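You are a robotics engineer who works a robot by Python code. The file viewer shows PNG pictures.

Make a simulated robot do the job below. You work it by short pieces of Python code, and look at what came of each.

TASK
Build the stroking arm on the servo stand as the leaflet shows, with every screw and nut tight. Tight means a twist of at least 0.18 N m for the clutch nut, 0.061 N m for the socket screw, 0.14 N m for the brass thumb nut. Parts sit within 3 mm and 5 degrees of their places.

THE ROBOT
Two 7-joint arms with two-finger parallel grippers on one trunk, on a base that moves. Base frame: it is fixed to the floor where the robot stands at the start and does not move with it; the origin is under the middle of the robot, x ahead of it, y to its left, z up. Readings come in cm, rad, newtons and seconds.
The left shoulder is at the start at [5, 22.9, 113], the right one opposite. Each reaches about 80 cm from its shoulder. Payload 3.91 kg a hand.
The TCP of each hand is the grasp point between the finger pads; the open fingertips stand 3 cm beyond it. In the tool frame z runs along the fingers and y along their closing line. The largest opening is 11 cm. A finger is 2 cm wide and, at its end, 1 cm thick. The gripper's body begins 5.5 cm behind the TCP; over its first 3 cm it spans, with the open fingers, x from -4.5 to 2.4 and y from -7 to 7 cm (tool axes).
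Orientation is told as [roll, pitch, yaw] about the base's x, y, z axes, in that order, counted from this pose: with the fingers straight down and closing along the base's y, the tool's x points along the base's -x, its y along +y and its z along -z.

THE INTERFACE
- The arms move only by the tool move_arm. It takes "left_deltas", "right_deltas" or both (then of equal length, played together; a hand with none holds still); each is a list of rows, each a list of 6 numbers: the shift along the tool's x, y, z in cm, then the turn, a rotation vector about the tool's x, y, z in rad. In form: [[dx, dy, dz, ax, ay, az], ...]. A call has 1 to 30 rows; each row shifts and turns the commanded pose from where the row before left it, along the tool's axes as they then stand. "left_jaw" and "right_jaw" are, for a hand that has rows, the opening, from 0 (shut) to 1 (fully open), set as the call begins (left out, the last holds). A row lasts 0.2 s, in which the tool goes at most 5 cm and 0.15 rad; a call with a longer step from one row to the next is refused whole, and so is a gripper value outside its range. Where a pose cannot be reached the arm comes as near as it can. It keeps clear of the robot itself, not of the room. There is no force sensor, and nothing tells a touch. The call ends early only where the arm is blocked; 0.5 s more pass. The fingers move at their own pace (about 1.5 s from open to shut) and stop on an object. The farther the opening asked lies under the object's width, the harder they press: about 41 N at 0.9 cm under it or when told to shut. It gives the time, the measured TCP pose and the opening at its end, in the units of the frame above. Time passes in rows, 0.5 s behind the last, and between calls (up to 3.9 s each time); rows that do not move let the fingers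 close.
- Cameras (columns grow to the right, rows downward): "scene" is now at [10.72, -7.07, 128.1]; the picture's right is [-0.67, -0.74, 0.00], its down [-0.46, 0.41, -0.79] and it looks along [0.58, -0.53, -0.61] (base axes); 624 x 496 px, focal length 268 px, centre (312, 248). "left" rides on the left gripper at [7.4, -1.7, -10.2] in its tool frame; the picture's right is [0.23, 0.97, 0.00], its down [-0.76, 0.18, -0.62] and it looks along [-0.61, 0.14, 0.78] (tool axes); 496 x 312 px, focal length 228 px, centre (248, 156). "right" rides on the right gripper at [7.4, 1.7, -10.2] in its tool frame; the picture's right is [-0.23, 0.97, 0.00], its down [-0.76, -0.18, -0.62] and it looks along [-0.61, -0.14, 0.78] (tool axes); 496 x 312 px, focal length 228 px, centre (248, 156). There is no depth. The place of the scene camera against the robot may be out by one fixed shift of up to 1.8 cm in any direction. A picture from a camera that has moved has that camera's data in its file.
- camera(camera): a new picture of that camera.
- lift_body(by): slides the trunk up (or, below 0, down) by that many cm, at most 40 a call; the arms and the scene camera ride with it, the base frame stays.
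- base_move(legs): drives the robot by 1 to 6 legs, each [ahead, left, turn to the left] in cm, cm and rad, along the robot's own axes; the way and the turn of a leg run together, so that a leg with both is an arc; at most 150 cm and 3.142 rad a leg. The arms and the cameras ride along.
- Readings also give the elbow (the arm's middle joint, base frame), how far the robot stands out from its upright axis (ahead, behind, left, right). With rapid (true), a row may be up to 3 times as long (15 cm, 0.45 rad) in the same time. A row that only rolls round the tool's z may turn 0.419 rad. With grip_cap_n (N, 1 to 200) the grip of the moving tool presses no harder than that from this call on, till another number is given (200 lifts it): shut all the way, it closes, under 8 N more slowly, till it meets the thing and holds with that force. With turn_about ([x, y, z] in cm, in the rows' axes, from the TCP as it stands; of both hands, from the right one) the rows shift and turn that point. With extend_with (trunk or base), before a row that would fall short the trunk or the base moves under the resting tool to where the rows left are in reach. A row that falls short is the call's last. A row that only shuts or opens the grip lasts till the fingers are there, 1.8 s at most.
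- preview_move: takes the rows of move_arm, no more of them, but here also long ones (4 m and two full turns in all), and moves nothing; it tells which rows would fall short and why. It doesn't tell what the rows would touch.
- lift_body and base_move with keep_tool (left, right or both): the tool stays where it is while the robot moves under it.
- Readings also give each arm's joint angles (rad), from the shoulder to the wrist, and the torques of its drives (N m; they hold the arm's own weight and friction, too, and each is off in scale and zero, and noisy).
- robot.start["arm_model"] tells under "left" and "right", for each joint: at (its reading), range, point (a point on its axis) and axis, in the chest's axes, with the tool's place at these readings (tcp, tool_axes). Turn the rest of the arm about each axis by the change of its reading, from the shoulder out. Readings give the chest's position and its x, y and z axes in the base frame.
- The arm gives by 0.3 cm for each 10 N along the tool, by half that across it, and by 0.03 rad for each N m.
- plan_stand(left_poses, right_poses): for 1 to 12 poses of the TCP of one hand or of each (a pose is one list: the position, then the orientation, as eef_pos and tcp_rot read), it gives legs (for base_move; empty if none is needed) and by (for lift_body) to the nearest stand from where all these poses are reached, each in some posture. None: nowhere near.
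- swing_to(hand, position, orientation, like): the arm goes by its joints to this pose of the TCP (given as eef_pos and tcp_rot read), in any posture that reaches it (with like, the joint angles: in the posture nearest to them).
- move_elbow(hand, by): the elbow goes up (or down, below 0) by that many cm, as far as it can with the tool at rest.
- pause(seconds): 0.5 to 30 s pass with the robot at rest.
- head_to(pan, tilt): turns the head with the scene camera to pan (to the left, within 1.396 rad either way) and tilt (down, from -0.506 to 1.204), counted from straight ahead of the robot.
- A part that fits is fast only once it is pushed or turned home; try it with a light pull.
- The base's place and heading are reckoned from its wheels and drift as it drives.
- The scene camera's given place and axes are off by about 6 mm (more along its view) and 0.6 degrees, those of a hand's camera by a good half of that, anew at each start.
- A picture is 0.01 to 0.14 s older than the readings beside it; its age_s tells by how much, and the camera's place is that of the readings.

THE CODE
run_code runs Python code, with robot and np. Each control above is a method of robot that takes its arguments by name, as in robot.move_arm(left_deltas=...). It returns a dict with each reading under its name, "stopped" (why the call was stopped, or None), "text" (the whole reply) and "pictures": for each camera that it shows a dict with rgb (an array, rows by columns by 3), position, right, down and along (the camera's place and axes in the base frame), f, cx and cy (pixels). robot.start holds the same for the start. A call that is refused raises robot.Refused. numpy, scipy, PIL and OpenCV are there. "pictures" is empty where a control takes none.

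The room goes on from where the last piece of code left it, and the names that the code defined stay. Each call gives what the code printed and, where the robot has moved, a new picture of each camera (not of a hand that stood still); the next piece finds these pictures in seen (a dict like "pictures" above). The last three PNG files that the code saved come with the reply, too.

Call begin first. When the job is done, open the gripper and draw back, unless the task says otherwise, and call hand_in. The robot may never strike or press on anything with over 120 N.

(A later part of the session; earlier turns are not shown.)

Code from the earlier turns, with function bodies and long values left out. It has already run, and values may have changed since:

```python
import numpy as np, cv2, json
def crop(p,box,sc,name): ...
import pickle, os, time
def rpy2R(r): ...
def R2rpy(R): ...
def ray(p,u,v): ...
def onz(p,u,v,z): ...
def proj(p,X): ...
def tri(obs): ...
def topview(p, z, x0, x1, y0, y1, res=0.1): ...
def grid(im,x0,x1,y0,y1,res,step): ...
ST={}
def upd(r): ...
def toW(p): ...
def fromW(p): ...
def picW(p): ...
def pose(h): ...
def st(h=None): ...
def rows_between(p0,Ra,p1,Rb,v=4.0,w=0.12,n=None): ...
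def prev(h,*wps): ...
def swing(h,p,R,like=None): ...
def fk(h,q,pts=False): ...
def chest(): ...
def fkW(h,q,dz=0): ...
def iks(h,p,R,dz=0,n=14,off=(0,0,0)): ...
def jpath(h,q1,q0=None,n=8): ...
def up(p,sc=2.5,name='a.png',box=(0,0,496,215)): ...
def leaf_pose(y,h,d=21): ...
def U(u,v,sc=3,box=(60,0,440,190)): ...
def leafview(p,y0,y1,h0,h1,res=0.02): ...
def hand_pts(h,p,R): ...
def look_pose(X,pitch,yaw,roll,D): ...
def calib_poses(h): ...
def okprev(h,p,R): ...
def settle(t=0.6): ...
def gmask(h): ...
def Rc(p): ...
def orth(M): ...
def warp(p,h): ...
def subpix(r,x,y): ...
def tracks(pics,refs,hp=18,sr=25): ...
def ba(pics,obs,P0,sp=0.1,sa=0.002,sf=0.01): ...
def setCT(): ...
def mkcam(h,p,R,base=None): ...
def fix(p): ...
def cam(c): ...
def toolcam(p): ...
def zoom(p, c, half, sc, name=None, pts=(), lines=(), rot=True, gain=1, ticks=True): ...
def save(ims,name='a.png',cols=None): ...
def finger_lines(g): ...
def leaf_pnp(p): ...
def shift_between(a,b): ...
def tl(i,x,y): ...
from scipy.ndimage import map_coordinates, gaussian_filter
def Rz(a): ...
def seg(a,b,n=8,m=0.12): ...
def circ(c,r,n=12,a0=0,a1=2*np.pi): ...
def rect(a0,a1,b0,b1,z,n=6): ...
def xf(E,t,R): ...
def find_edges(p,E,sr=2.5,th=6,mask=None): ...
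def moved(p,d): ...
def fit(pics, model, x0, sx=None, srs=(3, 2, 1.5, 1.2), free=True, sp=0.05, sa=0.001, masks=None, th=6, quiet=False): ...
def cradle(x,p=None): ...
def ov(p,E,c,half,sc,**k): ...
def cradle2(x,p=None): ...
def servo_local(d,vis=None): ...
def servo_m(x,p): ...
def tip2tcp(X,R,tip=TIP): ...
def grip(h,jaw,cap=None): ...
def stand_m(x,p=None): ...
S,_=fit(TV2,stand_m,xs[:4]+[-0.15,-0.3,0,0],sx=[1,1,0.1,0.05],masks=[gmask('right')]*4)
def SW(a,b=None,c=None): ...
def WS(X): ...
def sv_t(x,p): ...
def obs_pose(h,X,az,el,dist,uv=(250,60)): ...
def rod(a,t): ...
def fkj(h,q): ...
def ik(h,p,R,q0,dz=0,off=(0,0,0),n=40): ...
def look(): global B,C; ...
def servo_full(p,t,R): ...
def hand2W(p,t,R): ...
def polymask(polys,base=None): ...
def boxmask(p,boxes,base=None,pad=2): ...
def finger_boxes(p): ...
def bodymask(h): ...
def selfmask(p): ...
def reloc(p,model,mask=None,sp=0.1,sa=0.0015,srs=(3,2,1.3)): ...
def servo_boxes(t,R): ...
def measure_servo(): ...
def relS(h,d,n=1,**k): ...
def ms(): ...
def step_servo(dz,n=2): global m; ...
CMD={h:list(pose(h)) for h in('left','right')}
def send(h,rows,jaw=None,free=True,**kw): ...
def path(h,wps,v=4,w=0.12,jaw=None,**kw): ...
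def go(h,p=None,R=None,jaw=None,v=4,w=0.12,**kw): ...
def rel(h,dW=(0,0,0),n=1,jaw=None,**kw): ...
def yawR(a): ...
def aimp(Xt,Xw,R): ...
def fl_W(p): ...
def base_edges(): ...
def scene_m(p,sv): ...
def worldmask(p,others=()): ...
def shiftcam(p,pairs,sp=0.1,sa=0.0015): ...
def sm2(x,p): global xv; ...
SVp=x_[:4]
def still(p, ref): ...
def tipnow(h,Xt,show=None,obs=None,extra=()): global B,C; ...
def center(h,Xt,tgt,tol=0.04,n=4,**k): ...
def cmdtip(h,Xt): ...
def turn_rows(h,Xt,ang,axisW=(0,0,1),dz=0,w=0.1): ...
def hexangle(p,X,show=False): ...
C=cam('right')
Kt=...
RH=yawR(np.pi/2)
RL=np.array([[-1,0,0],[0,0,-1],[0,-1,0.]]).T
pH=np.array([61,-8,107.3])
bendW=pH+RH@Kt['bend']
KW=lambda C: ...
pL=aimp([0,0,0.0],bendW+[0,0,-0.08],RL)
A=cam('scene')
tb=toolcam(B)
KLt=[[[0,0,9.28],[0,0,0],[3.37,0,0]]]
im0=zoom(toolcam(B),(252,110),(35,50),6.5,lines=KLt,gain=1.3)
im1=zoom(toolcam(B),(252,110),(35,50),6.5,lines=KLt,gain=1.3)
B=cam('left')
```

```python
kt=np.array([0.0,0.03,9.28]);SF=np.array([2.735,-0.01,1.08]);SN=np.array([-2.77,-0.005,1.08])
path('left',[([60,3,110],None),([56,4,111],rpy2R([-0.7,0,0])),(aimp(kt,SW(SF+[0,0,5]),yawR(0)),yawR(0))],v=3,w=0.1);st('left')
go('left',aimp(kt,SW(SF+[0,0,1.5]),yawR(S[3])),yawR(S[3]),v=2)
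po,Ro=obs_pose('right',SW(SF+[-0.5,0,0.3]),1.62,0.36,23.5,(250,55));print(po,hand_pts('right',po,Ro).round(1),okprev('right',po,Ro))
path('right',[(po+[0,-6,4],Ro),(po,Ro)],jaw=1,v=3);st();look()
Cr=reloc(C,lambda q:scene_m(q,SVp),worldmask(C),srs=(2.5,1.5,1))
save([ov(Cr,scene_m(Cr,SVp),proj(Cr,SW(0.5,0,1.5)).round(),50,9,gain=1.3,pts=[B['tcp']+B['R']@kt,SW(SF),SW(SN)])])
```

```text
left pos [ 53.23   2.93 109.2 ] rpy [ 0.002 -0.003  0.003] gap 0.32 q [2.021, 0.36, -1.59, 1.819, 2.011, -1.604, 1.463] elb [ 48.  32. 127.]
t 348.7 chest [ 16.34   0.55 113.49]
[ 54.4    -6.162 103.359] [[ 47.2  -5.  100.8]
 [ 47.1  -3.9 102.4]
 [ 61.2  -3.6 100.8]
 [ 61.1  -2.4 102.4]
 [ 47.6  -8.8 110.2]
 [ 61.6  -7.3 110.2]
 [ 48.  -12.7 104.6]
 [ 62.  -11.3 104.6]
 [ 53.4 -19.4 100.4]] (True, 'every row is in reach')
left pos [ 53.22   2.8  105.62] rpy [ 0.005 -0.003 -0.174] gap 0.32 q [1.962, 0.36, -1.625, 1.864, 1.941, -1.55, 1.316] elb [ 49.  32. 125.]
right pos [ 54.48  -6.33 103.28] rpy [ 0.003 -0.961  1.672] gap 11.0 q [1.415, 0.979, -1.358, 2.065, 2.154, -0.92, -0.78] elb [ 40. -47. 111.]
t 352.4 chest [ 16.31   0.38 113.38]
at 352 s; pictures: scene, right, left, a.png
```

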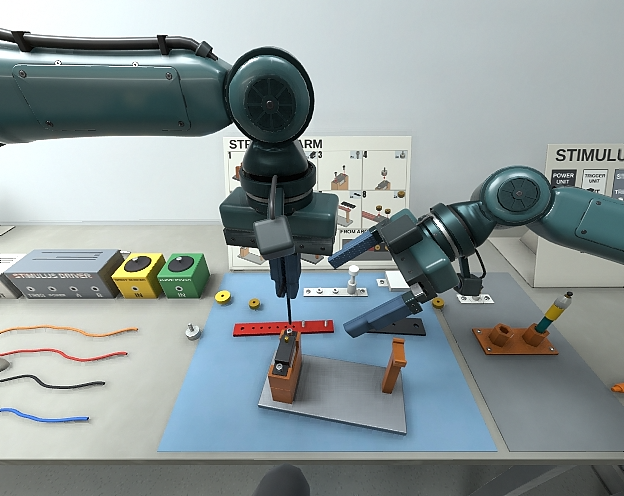

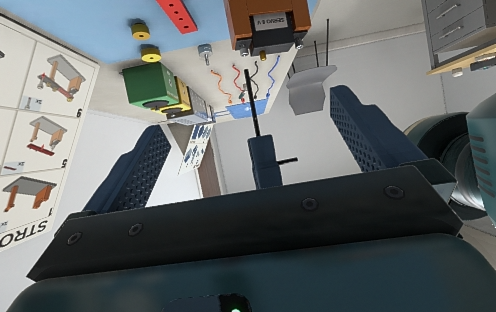

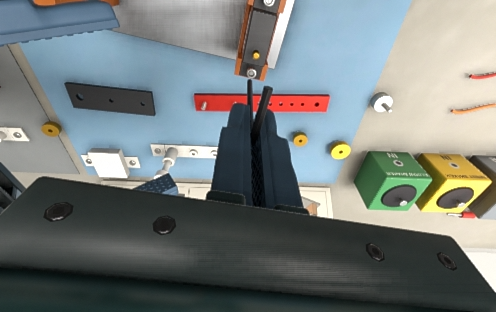

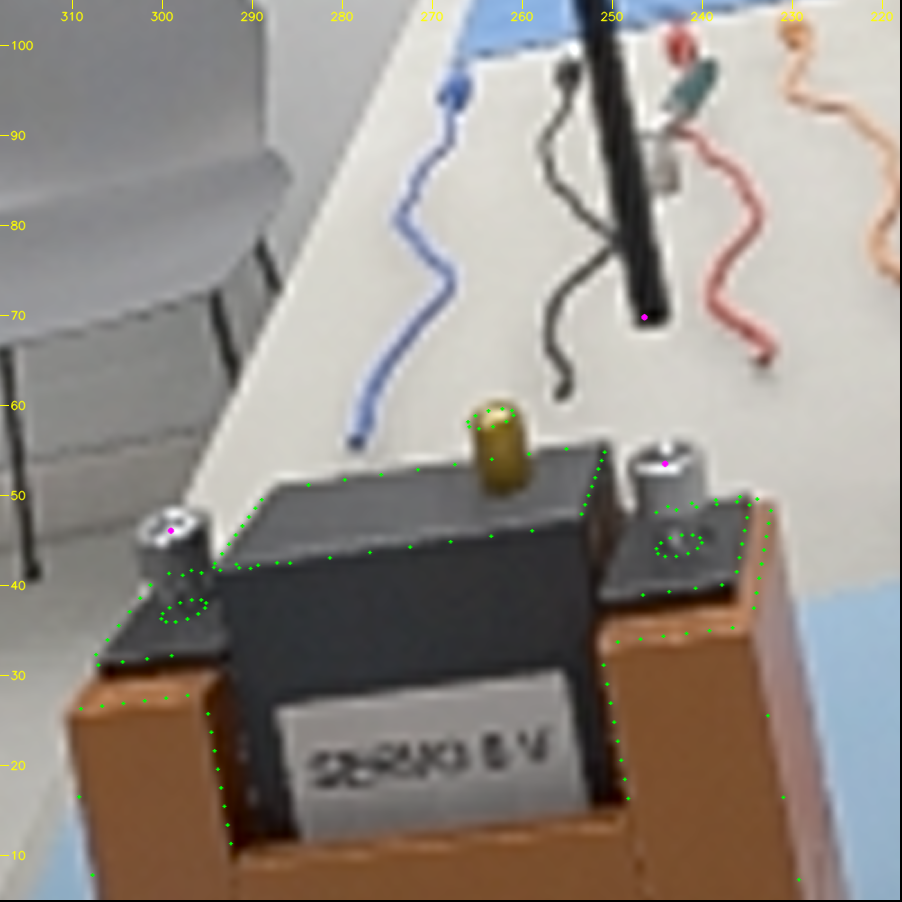

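```python
po,Ro=obs_pose('right',SW(SF+[-0.5,0,0.3]),1.62,0.35,26,(250,55));go('right',po,Ro,v=2)
def obsloc(h='right',others=()):
    O=cam(h);return reloc(O,lambda q:scene_m(q,SVp),worldmask(O,others),srs=(2.5,1.5,1,0.8))
def keyfit(O,tipW,axisW=(0,0,1),tipvis=True,L=5.5,l0=0.25):
    ax=np.array(axisW,float);d=tipW-O['position'];d/=np.linalg.norm(d);sd=np.cross(ax,d);sd/=np.linalg.norm(sd);fw=np.cross(sd,ax)
    def m(x,p):
        a=tipW+sd*x[0]+ax*x[2];b=tipW+sd*x[1]+ax*L
        E=[seg(a+ax*l0+s_*x[3]*sd,b+s_*x[3]*sd,24,0.01) for s_ in(1,-1)]
        if tipvis: E.append(seg(a-0.08*sd-fw*0.17,a+0.08*sd-fw*0.17,5,0))
        return np.vstack(E)
    # coarse search on darkness
    g=cv2.cvtColor(O['rgb'],cv2.COLOR_RGB2GRAY).astype(float);t=np.linspace(0.6,L,25)[:,None]
    off=np.arange(-0.4,0.41,0.04);sc=[]
    for o in off:
        s_=0
        for k,w in((0,-2),(0.1,-1),(-0.1,-1),(0.33,2),(-0.33,2)):
            uv=proj(O,tipW+ax*t+sd*(o+k));s_+=w*map_coordinates(g,[uv[:,1],uv[:,0]],order=1).mean()
        sc.append(s_)
    o=off[np.argmax(sc)]
    x,_=fit([O],m,[o,o,0,0.19],sx=[1,1,0.3,0.03],free=False,srs=(2,1.2,1),quiet=True,th=12)
    return x,sd,m(x,O)
def roll(h,ang,jaw=None,step=0.3,**kw):  # ang: yaw change (up-axis) for a downward tool
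    n=max(1,int(np.ceil(abs(ang)/step)));return send(h,[[0,0,0,0,0,-ang/n]]*n,jaw,**kw)
print(robot.preview_move(left_deltas=[[0,0,0,0,0,-1.5],[0,0,0,0,0,1.9],[0,0,0,0,0,1.9],[0,0,0,0,0,1.9]])['text'])
RO=[];ims=[]
for a in(1.45,-0.8,-0.8,-0.8,-0.8,-0.8,-0.8,-0.8):
    roll('left',a,free=False);O=obsloc();p,R=CMD['left'];ax0=p+R@[0,0,9.28]
    x,sd,E=keyfit(O,ax0,-R[:,2]);B=cam('left');Br=reloc(B,lambda q:scene_m(q,SVp),boxmask(B,[(B['tcp'],B['R'],(-.3,-.3,0),(.3,.3,9.4)),(B['tcp'],B['R'],(0,-.3,-.3),(3.5,.3,.3))],worldmask(B)),sp=0.08,srs=(2.5,1.5,1))
    RO.append((x,sd,R.copy(),ax0));print(round(R2rpy(R)[2],2),x,'own',WS(Br['tcp']+Br['R']@kt),'cmd',WS(ax0),ST['left_joint angles'])
    ims.append(ov(O,E,proj(O,ax0+[0,0,1.5]).round(),(22,45),6))
save(ims,cols=4)
```

```text
every row is in reach
1.27 [-0.064 -0.086 -0.037  0.184] own [ 2.753 -0.068  2.627] cmd [ 2.76  -0.037  2.579] [2.112, 0.344, -1.789, 1.866, 2.054, -1.415, 2.704]
0.47 [-0.092 -0.123 -0.111  0.17 ] own [ 2.78  -0.169  2.628] cmd [ 2.76  -0.037  2.579] [2.012, 0.36, -1.684, 1.868, 1.977, -1.497, 1.944]
-0.33 [-0.108 -0.136 -0.071  0.175] own [ 2.796 -0.164  2.776] cmd [ 2.76  -0.037  2.579] [1.929, 0.363, -1.595, 1.866, 1.92, -1.573, 1.175]
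-1.13 [-0.085 -0.096 -0.09   0.19 ] own [ 2.785 -0.173  2.56 ] cmd [ 2.76  -0.037  2.579] [1.857, 0.361, -1.517, 1.864, 1.873, -1.641, 0.398]
-1.93 [-0.065 -0.059 -0.111  0.187] own [ 2.834 -0.146  2.623] cmd [ 2.76  -0.037  2.579] [1.789, 0.356, -1.447, 1.866, 1.829, -1.7, -0.384]
-2.73 [-0.101 -0.054 -0.055  0.173] own [ 2.881 -0.15   2.658] cmd [ 2.76  -0.037  2.579] [1.744, 0.349, -1.389, 1.864, 1.798, -1.751, -1.169]
2.76 [-0.008  0.022 -0.048  0.171] own [ 2.821 -0.15   2.76 ] cmd [ 2.76  -0.037  2.579] [1.745, 0.351, -1.391, 1.869, 1.799, -1.747, -1.97]
1.96 [-0.024 -0.036 -0.003  0.186] own [ 2.827 -0.176  2.649] cmd [ 2.76  -0.037  2.579] [1.703, 0.344, -1.349, 1.868, 1.77, -1.782, -2.765]
at 362 s; pictures: scene, right, left, a.png
```

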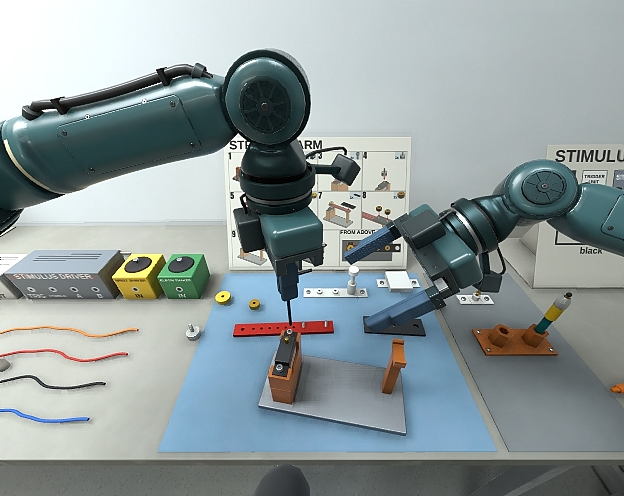

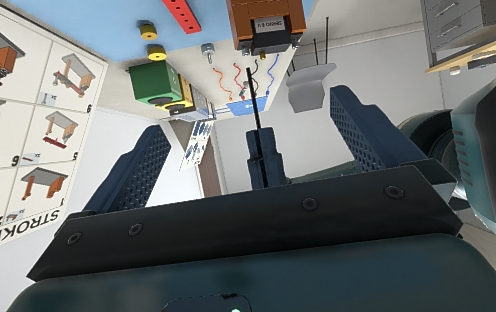

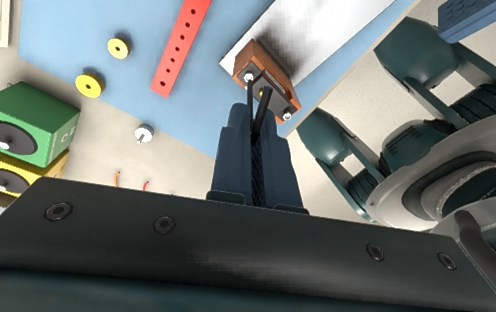

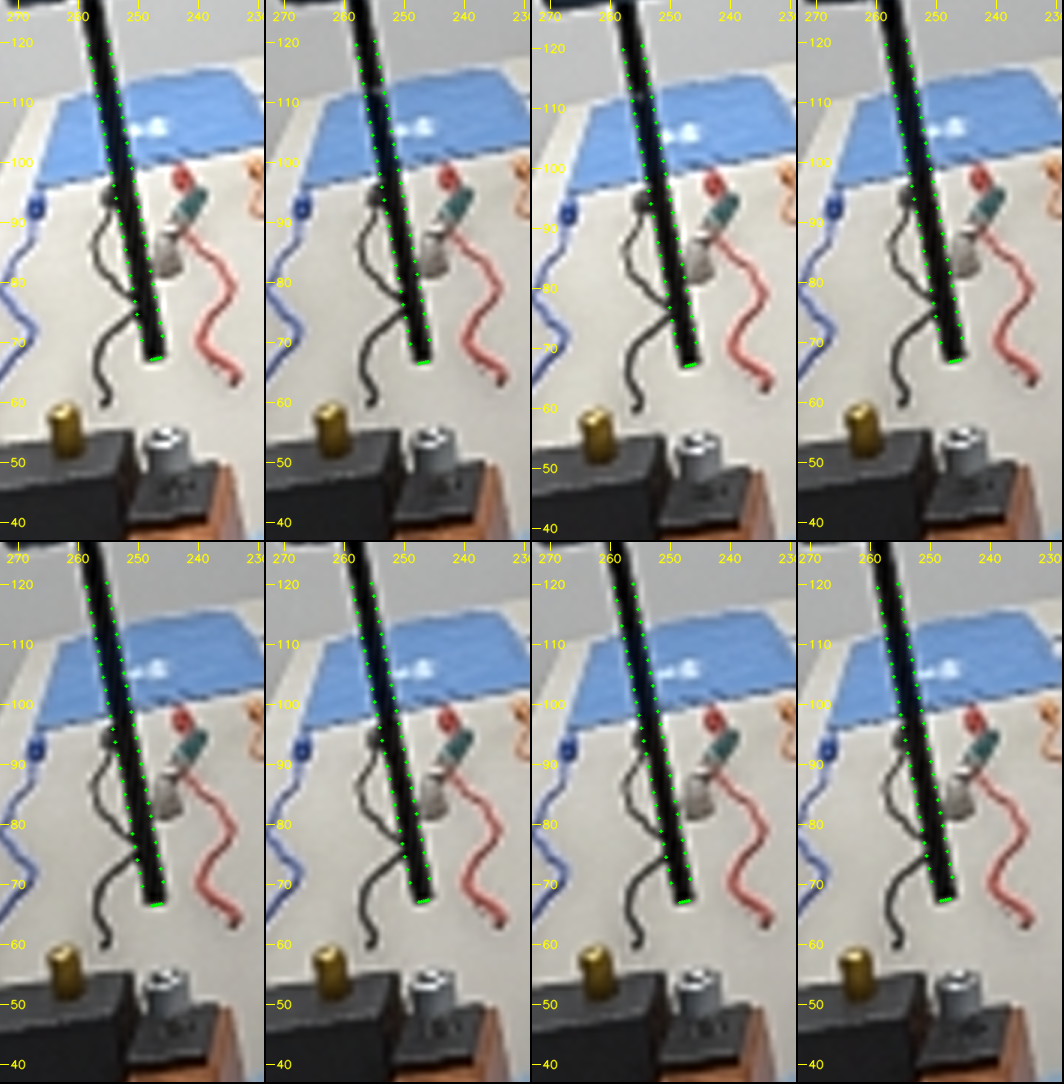

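```python
roll('left',5.2,free=False)
t0=time.time();tq=[]
for i in range(8): roll('left',-0.12,free=False);tq.append(ST['left_joint torques'][6])
print('cw',tq,time.time()-t0);tq=[]
for i in range(8): settle(0.5);tq.append(ST['left_joint torques'][6])
print('rest',tq);tq=[]
for i in range(8): roll('left',0.12,free=False);tq.append(ST['left_joint torques'][6])
print('ccw',tq,R2rpy(CMD['left'][1]))
kt=np.array([0,0.02,9.36])
KB=[((-.3,-.3,0),(.3,.3,9.5)),((0,-.3,-.3),(3.5,.3,.3))]
def keynow(tipvis=True,show=False):
    global B,O,Br
    B=cam('left');Br=reloc(B,lambda q:scene_m(q,SVp),boxmask(B,[(B['tcp'],B['R'],lo,hi) for lo,hi in KB],worldmask(B)),sp=0.08,srs=(2.5,1.5,1))
    tip=Br['tcp']+Br['R']@kt;O=obsloc();x,sd,E=keyfit(O,tip,-Br['R'][:,2],tipvis,l0=0.25 if tipvis else 0.7)
    t2=tip+sd*x[0]*0.7+[0,0,x[2]*tipvis]
    if show: save([ov(Br,scene_m(Br,SVp),proj(Br,tip).round(),20,15,gain=1.3,pts=[tip]),ov(O,E,proj(O,tip).round(),20,15,gain=1.3,pts=[SW(SF),SW(SN)])])
    return WS(t2),WS(tip),x
go('left',aimp(kt,SW(SF+[-0.06,0.11,0.3]),yawR(0.75)),yawR(0.75),free=False,v=1)
print(keynow(show=True),cmdtip('left',kt))
```

```text
cw [0.0, -0.01, 0.0, 0.01, 0.0, 0.03, 0.02, 0.03] 8.222994089126587
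rest [0.1, 0.01, -0.02, -0.04, 0.04, 0.03, -0.02, 0.11]
ccw [0.05, 0.02, 0.04, 0.08, 0.02, 0.04, 0.05, 0.05] [-0.    -0.001  0.874]
(array([ 2.736, -0.032,  1.54 ]), array([ 2.728, -0.033,  1.601]), array([-0.011, -0.058, -0.061,  0.175])) [2.675 0.1   1.38 ]
at 381 s; pictures: scene, left, a.png
```

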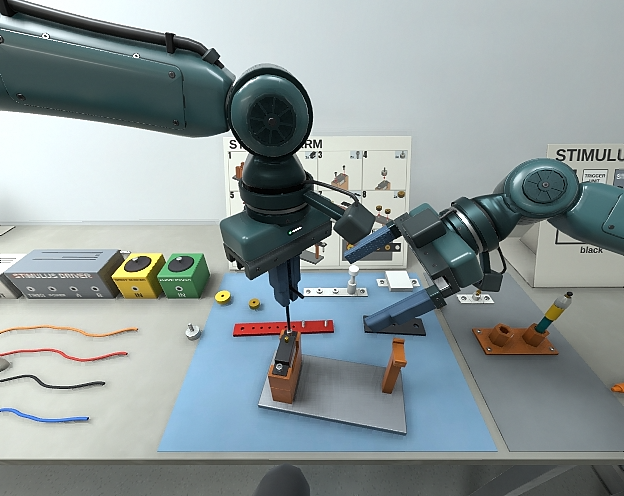

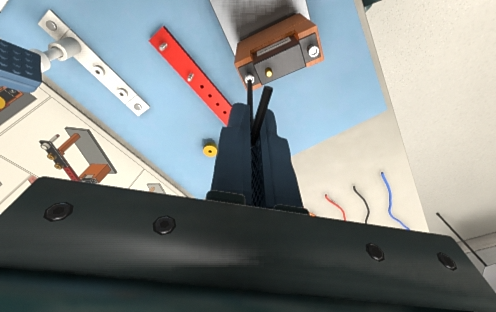

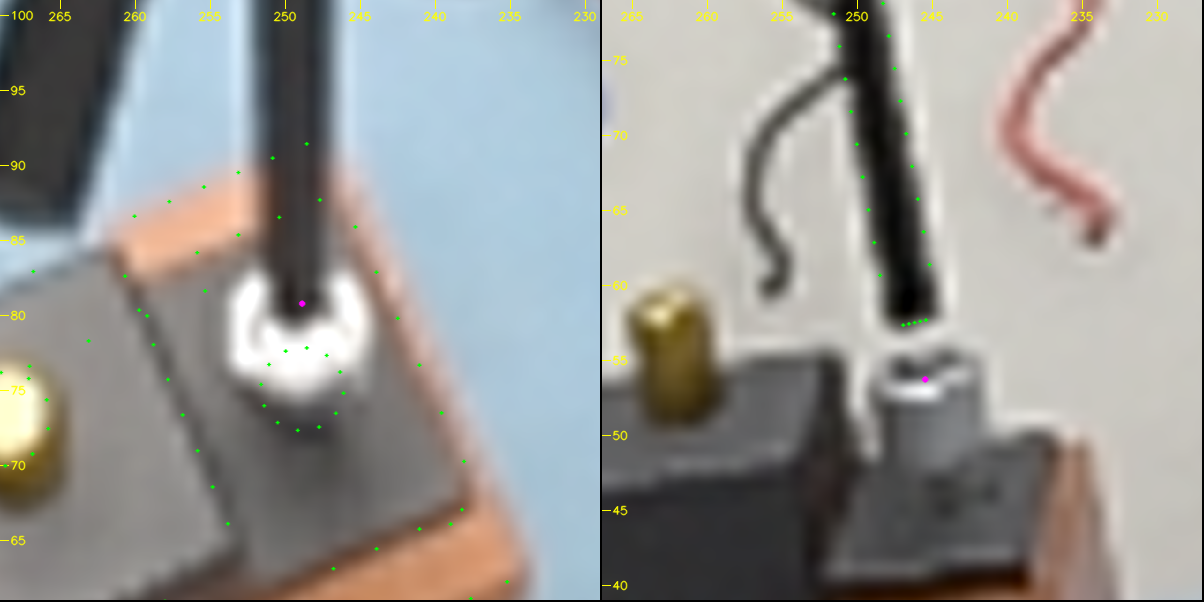

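```python
def kz(): return round(WS(pose('left')[0]+pose('left')[1]@kt)[2],2)
relS('left',[0,0.015,-0.3],free=False);print(keynow(False)[0],kz(),cmdtip('left',kt))
for dz in(0.25,0.2,0.15):
    relS('left',[0,0,-dz],free=False);print(keynow(False,show=True)[0],kz(),cmdtip('left',kt),ST['left_joint torques'])
```

```text
[ 2.731 -0.039  1.202] 1.05 [2.675 0.115 1.08 ]
[ 2.718 -0.006  0.983] 0.88 [2.675 0.115 0.83 ] [16.07, 1.08, 3.84, -2.41, 0.03, 0.06, 0.02]
[ 2.725 -0.017  0.902] 0.8 [2.675 0.115 0.63 ] [14.23, 0.86, 3.27, -2.45, 0.02, 0.17, 0.02]
[ 2.726 -0.032  0.939] 0.79 [2.675 0.115 0.48 ] [12.69, 1.7, 2.7, -1.29, -0.04, -0.07, 0.02]
at 383 s; pictures: scene, left, a.png
```

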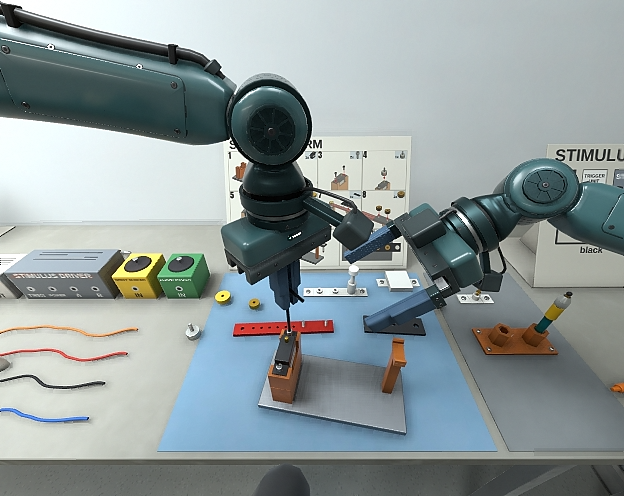

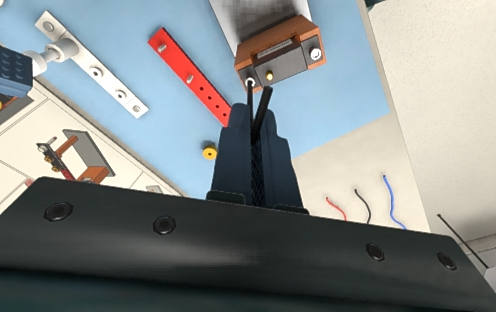

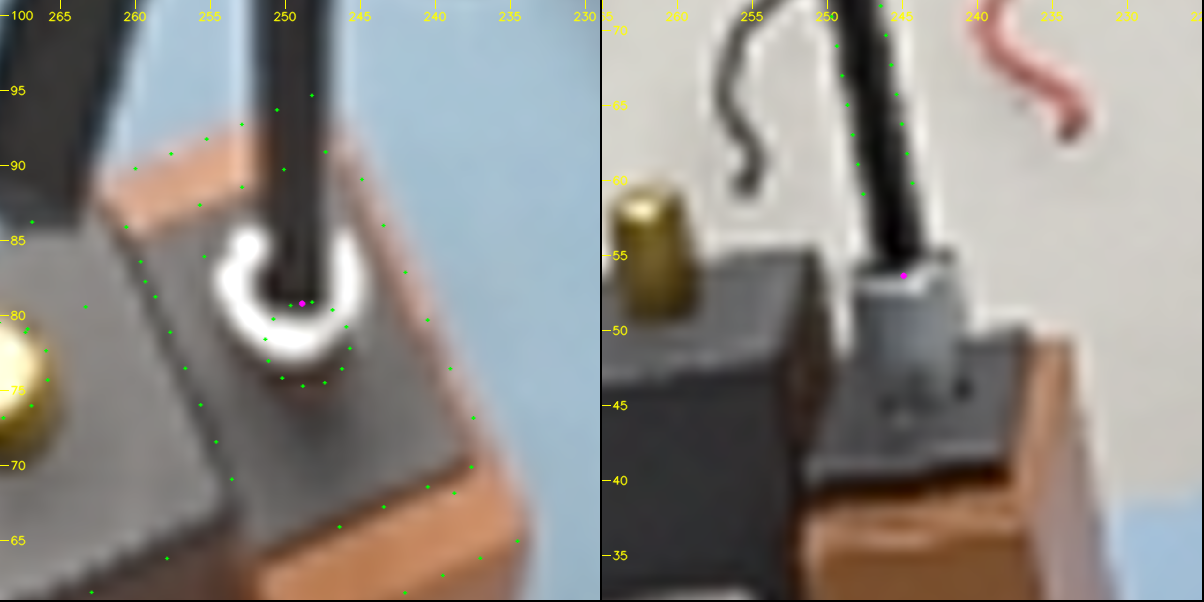

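```python
relS('left',[0,0,0.12],free=False)
def yawof(h): return R2rpy(CMD[h][1])[2]
def kstat(): 
    m,own,x=keynow(False);print('j7 %.2f'%ST['left_joint angles'][6],'tip',m.round(2),'read',kz(),'cmd %.2f'%cmdtip('left',kt)[2],'tq',ST['left_joint torques'][0],ST['left_joint torques'][6]);return m
ims=[]
for i in range(8):
    roll('left',-0.2,free=False);kstat();ims.append(zoom(O,(246,52),(12,14),12,gain=1.3))
save(ims,cols=4)
```

```text
j7 2.00 tip [ 2.75 -0.04  0.94] read 0.79 cmd 0.60 tq 14.08 0.0
j7 1.80 tip [ 2.72 -0.02  0.88] read 0.79 cmd 0.60 tq 14.38 0.01
j7 1.62 tip [ 2.72 -0.04  1.01] read 0.79 cmd 0.60 tq 13.43 -0.03
j7 1.42 tip [ 2.71 -0.05  0.95] read 0.78 cmd 0.60 tq 13.47 -0.02
j7 1.22 tip [ 2.7  -0.02  0.95] read 0.78 cmd 0.60 tq 13.91 0.0
j7 1.03 tip [ 2.71 -0.    1.02] read 0.78 cmd 0.60 tq 13.74 0.01
j7 0.84 tip [ 2.69 -0.01  0.86] read 0.77 cmd 0.60 tq 14.33 0.08
j7 0.64 tip [ 2.7  -0.01  0.85] read 0.77 cmd 0.60 tq 14.84 -0.02
at 387 s; pictures: scene, left, a.png
```

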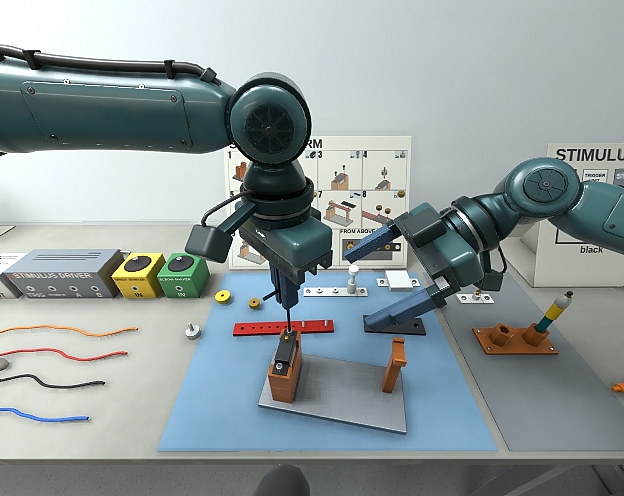

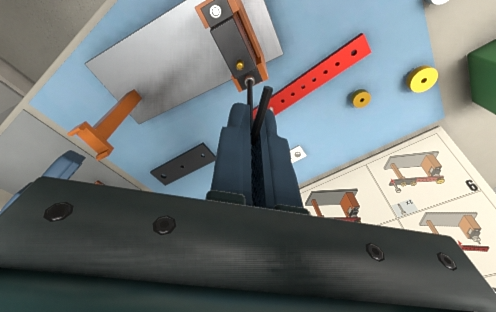

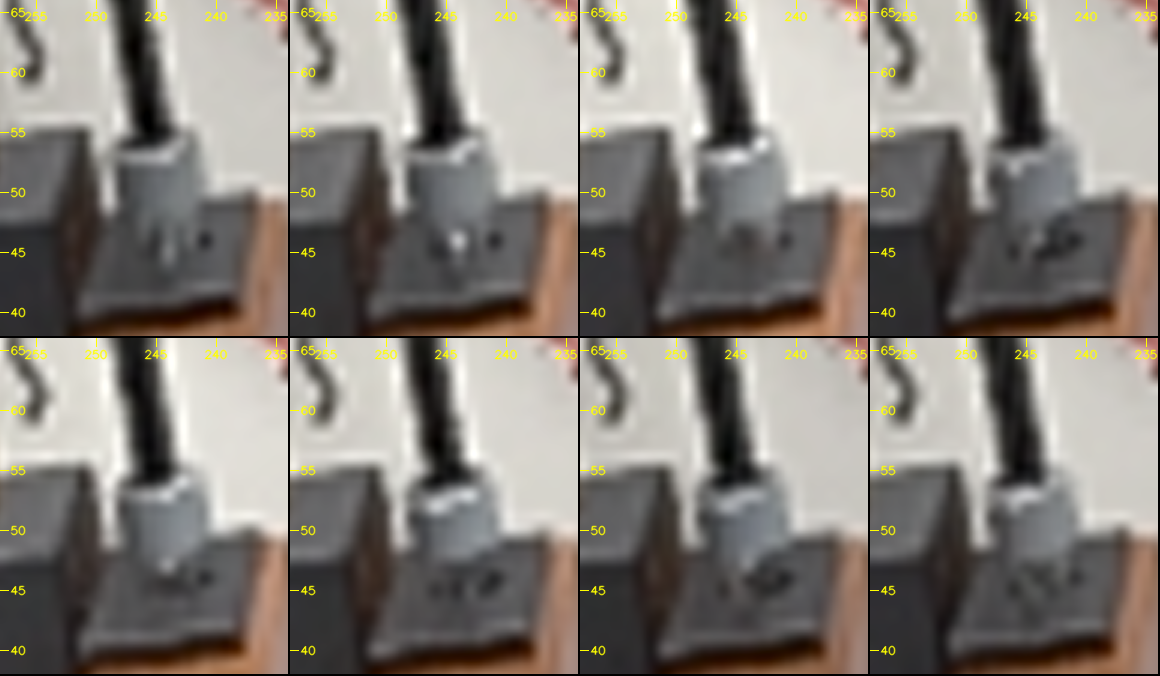

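```python
TURN={'F':1.6,'N':0.0}
def stroke(name,j7end=-2.7,step=0.3,lim=0.13):
    log=[]
    while ST['left_joint angles'][6]>j7end+0.05:
        a=min(step,ST['left_joint angles'][6]-j7end);r=roll('left',-a,free=False);TURN[name]+=a
        t=ST['left_joint torques'][6];log.append((round(ST['left_joint angles'][6],1),kz(),t))
        if abs(t-0.02)>lim*0.7:
            t=np.mean([t]+[settle(0.5)['left_joint torques'][6] for _ in range(3)]);log.append(('avg',round(t,3)))
            if abs(t-0.02)>lim*0.6: print(log);print('TORQUE');return True
        if r.get('stopped'): break
    print(' '.join(f'{a}:{b:.2f}/{c}' if len(x)==3 else str(x) for x in log for a,b,c in [(list(x)+[0])[:3]]));return False
stroke('F');kstat();print(TURN,yawof('left'))
save([zoom(O,(246,52),(14,14),20,gain=1.3,pts=[SW(SF)])])
```

```text
0.4:0.77/-0.04 0.1:0.77/-0.02 -0.2:0.76/0.01 -0.5:0.76/0.01 -0.8:0.75/-0.01 -1.1:0.75/-0.01 -1.4:0.75/0.02 -1.7:0.87/0.03 -2.0:0.87/0.08 -2.3:0.86/0.0 -2.6:0.86/-0.04 -2.7:0.86/-0.01
j7 -2.70 tip [2.74 0.01 0.89] read 0.86 cmd 0.60 tq 14.85 -0.01
{'F': 5.009999999999999, 'N': 0.0} 2.0231853071795864
at 395 s; pictures: scene, left, a.png
```

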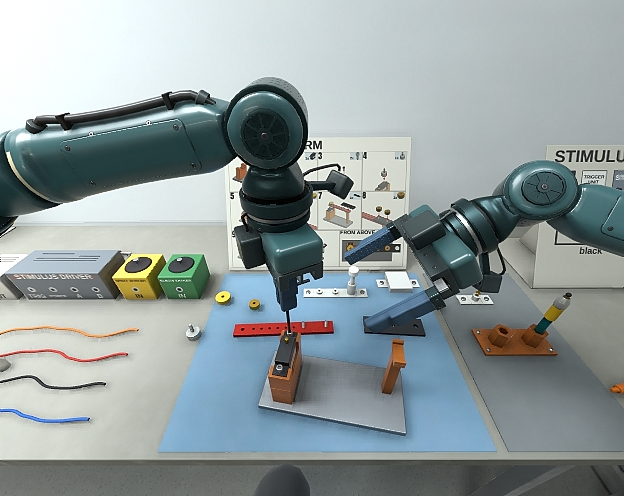

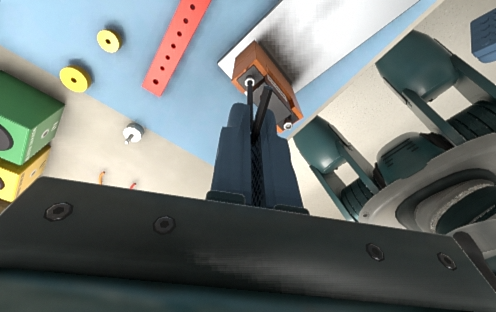

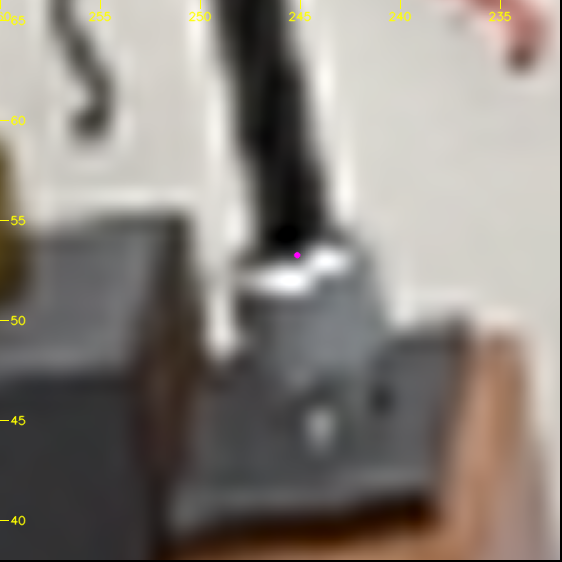

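```python
def setz(z,n=1): relS('left',[0,0,z-cmdtip('left',kt)[2]],n=n,free=False)
def reseat(name,tgt,back=5.236+0.04,zoff=0.0):
    top=1.08-TURN[name]*0.07/(2*np.pi)
    setz(top+0.15,2)
    if back: roll('left',back,free=False,step=0.35)
    for i in range(4):
        m,own,x=keynow(False);e=tgt[:2]-m[:2]
        if np.linalg.norm(e)<0.055 or i==3: break
        relS('left',[0.6*e[0],0.6*e[1],0],free=False)
    print('above',m.round(2),end=' ')
    setz(top-0.47,3);m,own,x=keynow(False);print('in',m.round(2),'read',kz(),'expect own %.2f read %.2f'%(top-0.14,top-0.25),'tq1',ST['left_joint torques'][0])
    return (m[2]-0.11+kz())/2-(top-0.25)
ims=[]
for k in range(2):
    d=reseat('F',SF);print('depth err',round(d,2))
    hit=stroke('F');kstat();ims.append(zoom(O,(246,52),(14,14),20,gain=1.3,pts=[SW(SF)]));print(TURN)
    if hit: break
save(ims)
```

```text
above [ 2.77 -0.04  1.24] in [ 2.73 -0.01  0.88] read 0.79 expect own 0.88 read 0.77 tq1 12.34
depth err 0.01
2.1:0.78/-0.01 1.9:0.78/0.04 1.6:0.77/-0.03 1.3:0.76/-0.02 1.0:0.76/0.03 0.7:0.76/-0.01 0.4:0.75/-0.02 0.1:0.75/-0.03 -0.2:0.74/-0.05 -0.5:0.74/0.0 -0.8:0.74/-0.02 -1.1:0.73/0.04 -1.3:0.73/-0.05 -1.6:0.72/-0.07 -1.9:0.72/-0.03 -2.2:0.68/-0.01 -2.5:0.67/-0.04 -2.7:0.67/-0.01
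j7 -2.71 tip [2.73 0.02 0.8 ] read 0.67 cmd 0.55 tq 15.36 -0.01
{'F': 10.288000000000004, 'N': 0.0}
above [2.77 0.   1.15] in [ 2.75 -0.05  0.86] read 0.76 expect own 0.83 read 0.72 tq1 13.17
depth err 0.04
2.1:0.76/-0.01 1.8:0.71/0.03 1.6:0.71/0.09 1.3:0.71/-0.01 1.0:0.70/-0.04 0.7:0.70/-0.08 ('avg', np.float64(-0.002)) 0.4:0.69/0.02 0.1:0.69/0.0 -0.2:0.69/0.0 -0.5:0.68/0.01 -0.8:0.68/-0.01 -1.1:0.73/-0.02 -1.4:0.72/-0.02 -1.6:0.72/-0.02 -1.9:0.71/0.07 -2.2:0.71/-0.05 -2.5:0.69/-0.05 -2.7:0.69/0.0
j7 -2.70 tip [ 2.76 -0.01  0.72] read 0.69 cmd 0.50 tq 14.78 0.0
{'F': 15.556000000000015, 'N': 0.0}
at 430 s; pictures: scene, a.png
```

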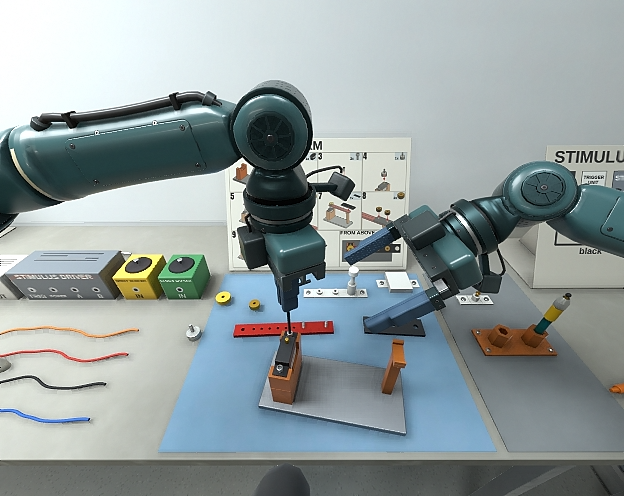

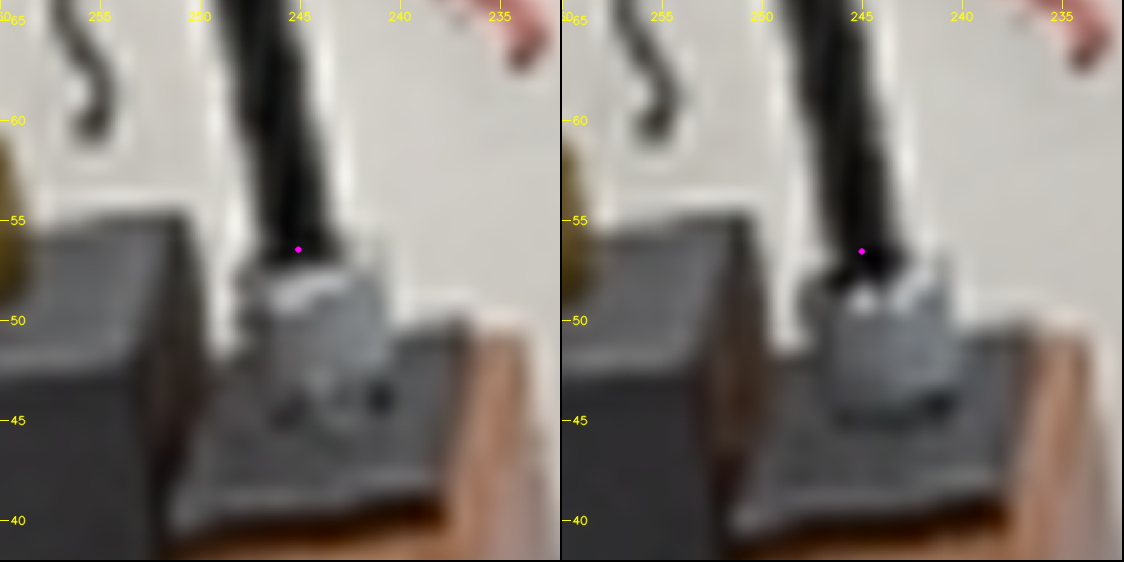

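```python
def tq7(h,n=4): return float(np.mean([settle(0.5)[h+'_joint torques'][6] for _ in range(n)]))
def stroke(name,j7end=-2.7,step=0.15,base=-0.01):
    log=[]
    while ST['left_joint angles'][6]>j7end+0.03:
        a=min(step,ST['left_joint angles'][6]-j7end);r=roll('left',-a,free=False);TURN[name]+=a
        t=ST['left_joint torques'][6];log.append(f"{ST['left_joint angles'][6]:.1f}:{kz():.2f}/{t}")
        if t<base-0.055:
            t=tq7('left',3);log.append(f'(avg {t:.3f})')
            if t<base-0.045: print(' '.join(log));print('TORQUE');return True
        if r.get('stopped'): break
    print(' '.join(log));return False
ims=[]
for k in range(2):
    d=reseat('F',SF);print('depth err',round(d,2))
    hit=stroke('F');kstat();ims.append(zoom(O,(246,52),(14,14),20,gain=1.3,pts=[SW(SF)]));print(TURN)
    if hit: break
save(ims)
```

```text
above [2.78 0.   1.02] in [ 2.8  -0.05  1.06] read 0.98 expect own 0.77 read 0.66 tq1 10.6
depth err 0.31
2.3:0.98/0.01 2.1:0.98/0.01 2.0:0.99/0.0 1.8:0.99/-0.01 1.7:0.98/0.02 1.6:0.98/-0.05 1.4:0.98/0.03 1.3:0.94/0.0 1.1:0.94/0.03 1.0:1.04/0.0 0.8:1.04/0.02 0.7:0.87/-0.03 0.6:0.87/0.0 0.4:0.86/-0.04 0.3:0.86/-0.01 0.1:0.86/-0.01 -0.0:0.91/-0.02 -0.2:0.91/0.0 -0.3:0.91/-0.02 -0.5:0.90/-0.01 -0.6:0.90/-0.02 -0.8:0.89/-0.03 -0.9:0.89/0.0 -1.0:0.89/-0.01 -1.2:0.89/0.0 -1.3:0.83/-0.03 -1.5:0.93/-0.03 -1.6:0.93/0.02 -1.8:0.42/0.0 -1.9:0.42/-0.02 -2.1:0.42/-0.02 -2.2:0.41/0.01 -2.4:0.41/-0.04 -2.5:0.41/0.05 -2.7:0.41/-0.02 -2.7:0.41/0.03
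j7 -2.70 tip [ 2.75 -0.03  0.65] read 0.41 cmd 0.44 tq 14.69 0.03
{'F': 20.836999999999968, 'N': 0.0}
above [2.75 0.01 0.97] in [ 2.73 -0.08  0.71] read 0.56 expect own 0.71 read 0.60 tq1 12.52
depth err -0.02
2.3:0.55/0.03 2.1:0.55/-0.09 (avg 0.020) 2.0:0.55/-0.02 1.8:0.62/0.0 1.7:0.62/0.02 1.6:0.62/-0.03 1.4:0.62/0.0 1.3:0.62/0.0 1.1:0.62/0.03 1.0:0.62/0.0 0.8:0.62/0.0 0.7:0.61/-0.03 0.6:0.61/0.05 0.4:0.61/0.0 0.3:0.61/-0.03 0.1:0.61/-0.04 -0.0:0.61/0.05 -0.2:0.60/-0.02 -0.3:0.60/0.08 -0.5:0.60/0.0 -0.6:0.60/-0.04 -0.8:0.52/-0.02 -0.9:0.51/-0.05 -1.1:0.51/-0.01 -1.2:0.51/0.0 -1.4:0.51/-0.06 -1.5:0.51/0.01 -1.6:0.50/0.04 -1.8:0.50/0.05 -1.9:0.50/0.01 -2.1:0.50/-0.01 -2.2:0.50/0.01 -2.4:0.49/-0.02 -2.5:0.49/-0.01 -2.7:0.49/-0.01
j7 -2.68 tip [2.74 0.   0.57] read 0.49 cmd 0.38 tq 14.47 -0.01
{'F': 26.086999999999918, 'N': 0.0}
at 484 s; pictures: scene, a.png
```

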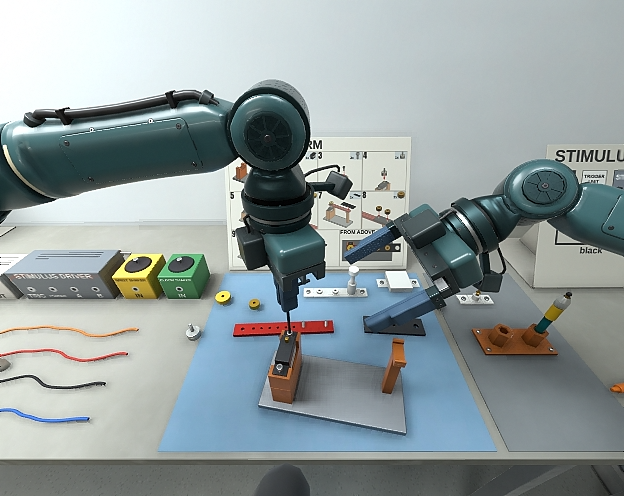

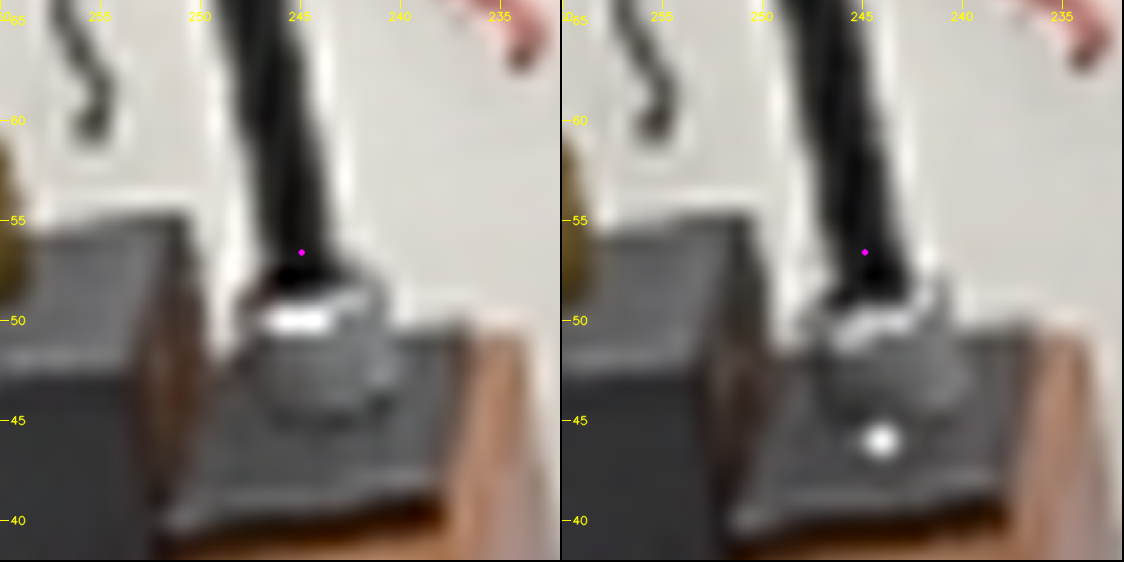

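```python
def seat(name,tgt,back=5.276):
    d=reseat(name,tgt,back);print('depth err',round(d,2))
    for i in range(4):
        if d<0.12: break
        d=reseat(name,tgt,0 if i!=2 else 0.3);print('depth err',round(d,2))
    return d
ims=[]
for k in range(2):
    d=seat('F',SF)
    hit=stroke('F');kstat();ims.append(zoom(O,(246,52),(14,14),20,gain=1.3,pts=[SW(SF)]));print(TURN)
    if hit: break
save(ims)
```

```text
above [ 2.75 -0.03  0.92] in [ 2.84 -0.01  0.81] read 0.73 expect own 0.65 read 0.54 tq1 10.56
depth err 0.18
above [2.77 0.04 0.96] in [2.78 0.08 0.78] read 0.72 expect own 0.65 read 0.54 tq1 10.12
depth err 0.16
above [2.7  0.02 0.88] in [ 2.72 -0.03  0.55] read 0.47 expect own 0.65 read 0.54 tq1 12.58
depth err -0.08
2.3:0.47/0.0 2.1:0.46/0.02 2.0:0.46/-0.03 1.9:0.46/-0.03 1.7:0.46/0.07 1.6:0.46/0.01 1.4:0.46/0.02 1.3:0.45/0.0 1.2:0.45/-0.03 1.0:0.42/0.01 0.9:0.42/0.04 0.7:0.58/-0.02 0.6:0.57/0.0 0.4:0.57/0.05 0.3:0.57/0.01 0.1:0.57/0.02 0.0:0.57/-0.01 -0.1:0.56/0.01 -0.3:0.56/0.02 -0.4:0.56/0.0 -0.6:0.56/0.0 -0.7:0.37/-0.01 -0.9:0.37/-0.02 -1.0:0.36/0.01 -1.2:0.36/-0.02 -1.3:0.36/0.04 -1.5:0.43/0.09 -1.6:0.42/0.05 -1.8:0.42/0.03 -1.9:0.42/-0.02 -2.1:0.42/0.01 -2.2:0.42/-0.04 -2.4:0.42/0.02 -2.5:0.41/-0.02 -2.6:0.41/0.03 -2.7:0.41/-0.02
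j7 -2.70 tip [ 2.75 -0.01  0.53] read 0.41 cmd 0.32 tq 15.07 -0.02
{'F': 31.38799999999987, 'N': 0.0}
above [ 2.73 -0.01  0.83] in [ 2.72 -0.03  0.54] read 0.36 expect own 0.59 read 0.48 tq1 13.26
depth err -0.09
2.2:0.36/-0.02 2.1:0.36/-0.03 2.0:0.36/0.04 1.8:0.36/-0.07 (avg 0.023) 1.7:0.36/-0.07 (avg 0.010) 1.6:0.40/-0.06 1.4:0.40/-0.12 (avg -0.007) 1.3:0.44/-0.04 1.1:0.43/-0.06 1.0:0.43/-0.03 0.8:0.43/-0.11 (avg -0.043) 0.7:0.43/-0.11 (avg 0.013) 0.6:0.30/-0.09 (avg -0.053) 0.4:0.30/-0.11 (avg -0.037) 0.3:0.51/-0.15 (avg -0.040) 0.1:0.51/-0.13 (avg -0.063)
TORQUE
j7 0.12 tip [2.73 0.02 0.51] read 0.51 cmd 0.26 tq 14.86 -0.01
{'F': 33.78799999999985, 'N': 0.0}
at 542 s; pictures: scene, left, a.png
```

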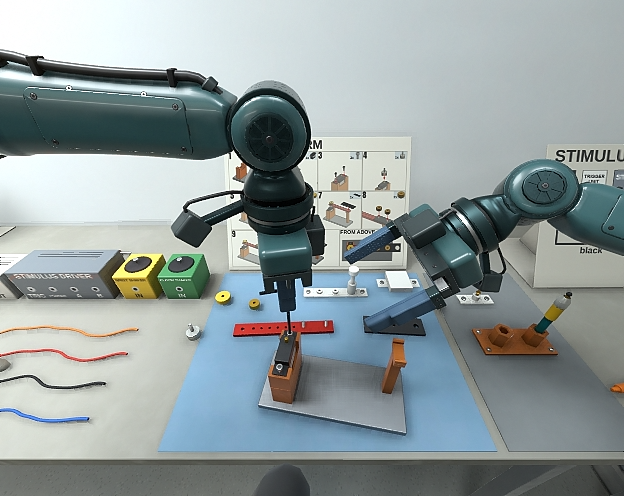

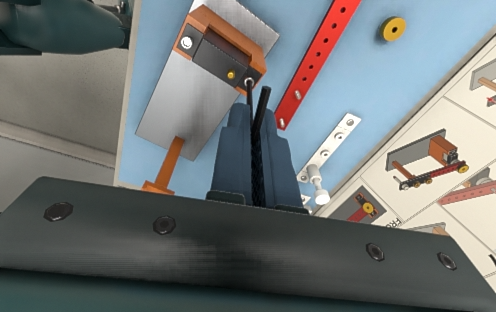

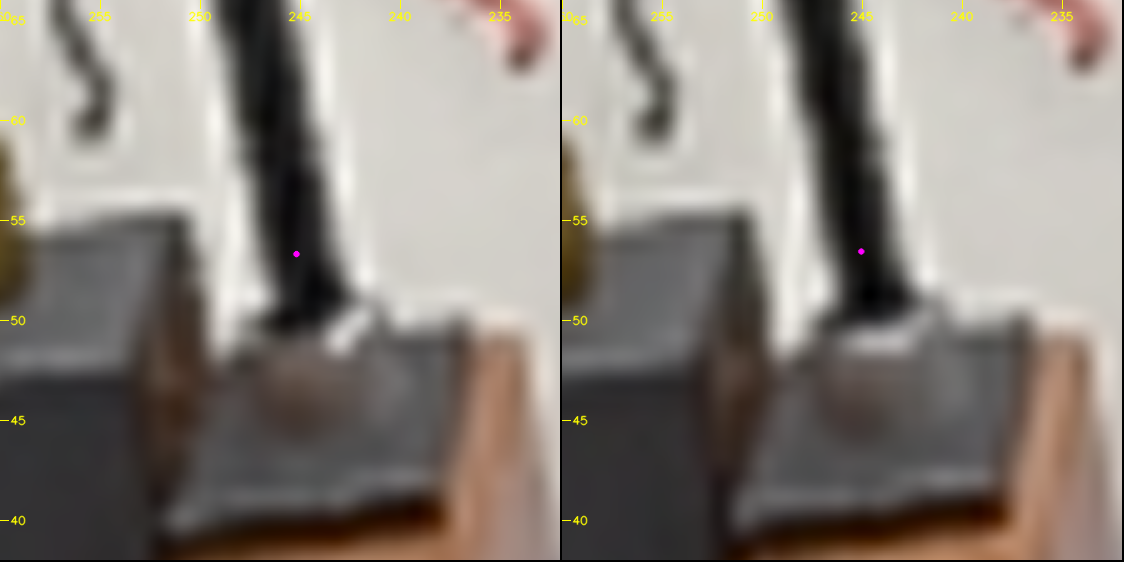

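```python
print('rest',[settle(0.5)['left_joint torques'][6] for _ in range(8)])
for k in range(2):
    tq=[]
    for i in range(6):
        roll('left',-0.03,free=False);TURN['F']+=0.03;tq.append(ST['left_joint torques'][6])
    print('steps',tq,np.mean(tq).round(3),'j7',ST['left_joint angles'][6],'yaw lag',round(R2rpy(pose('left')[1])[2]-yawof('left'),4))
    r_=[settle(0.5)['left_joint torques'][6] for _ in range(6)];print('rest',r_,np.mean(r_).round(3))
kstat();save([zoom(toolcam(B),(252,110),(35,50),6.5,lines=KLt,gain=1.3),zoom(O,(246,52),(14,14),20,gain=1.3)])
```

```text
rest [0.0, -0.03, 0.0, 0.0, 0.0, -0.02, -0.01, -0.02]
steps [-0.09, -0.21, -0.11, -0.15, -0.12, -0.16] -0.14 j7 -0.047 yaw lag 0.016
rest [-0.06, -0.02, -0.02, 0.01, -0.04, -0.01] -0.023
steps [-0.17, -0.16, -0.11, -0.15, -0.19, -0.18] -0.16 j7 -0.227 yaw lag 0.014
rest [-0.13, -0.07, -0.08, -0.1, -0.04, -0.01] -0.072
j7 -0.23 tip [2.75 0.01 0.55] read 0.51 cmd 0.26 tq 13.72 -0.01
at 558 s; pictures: scene, left, a.png
```

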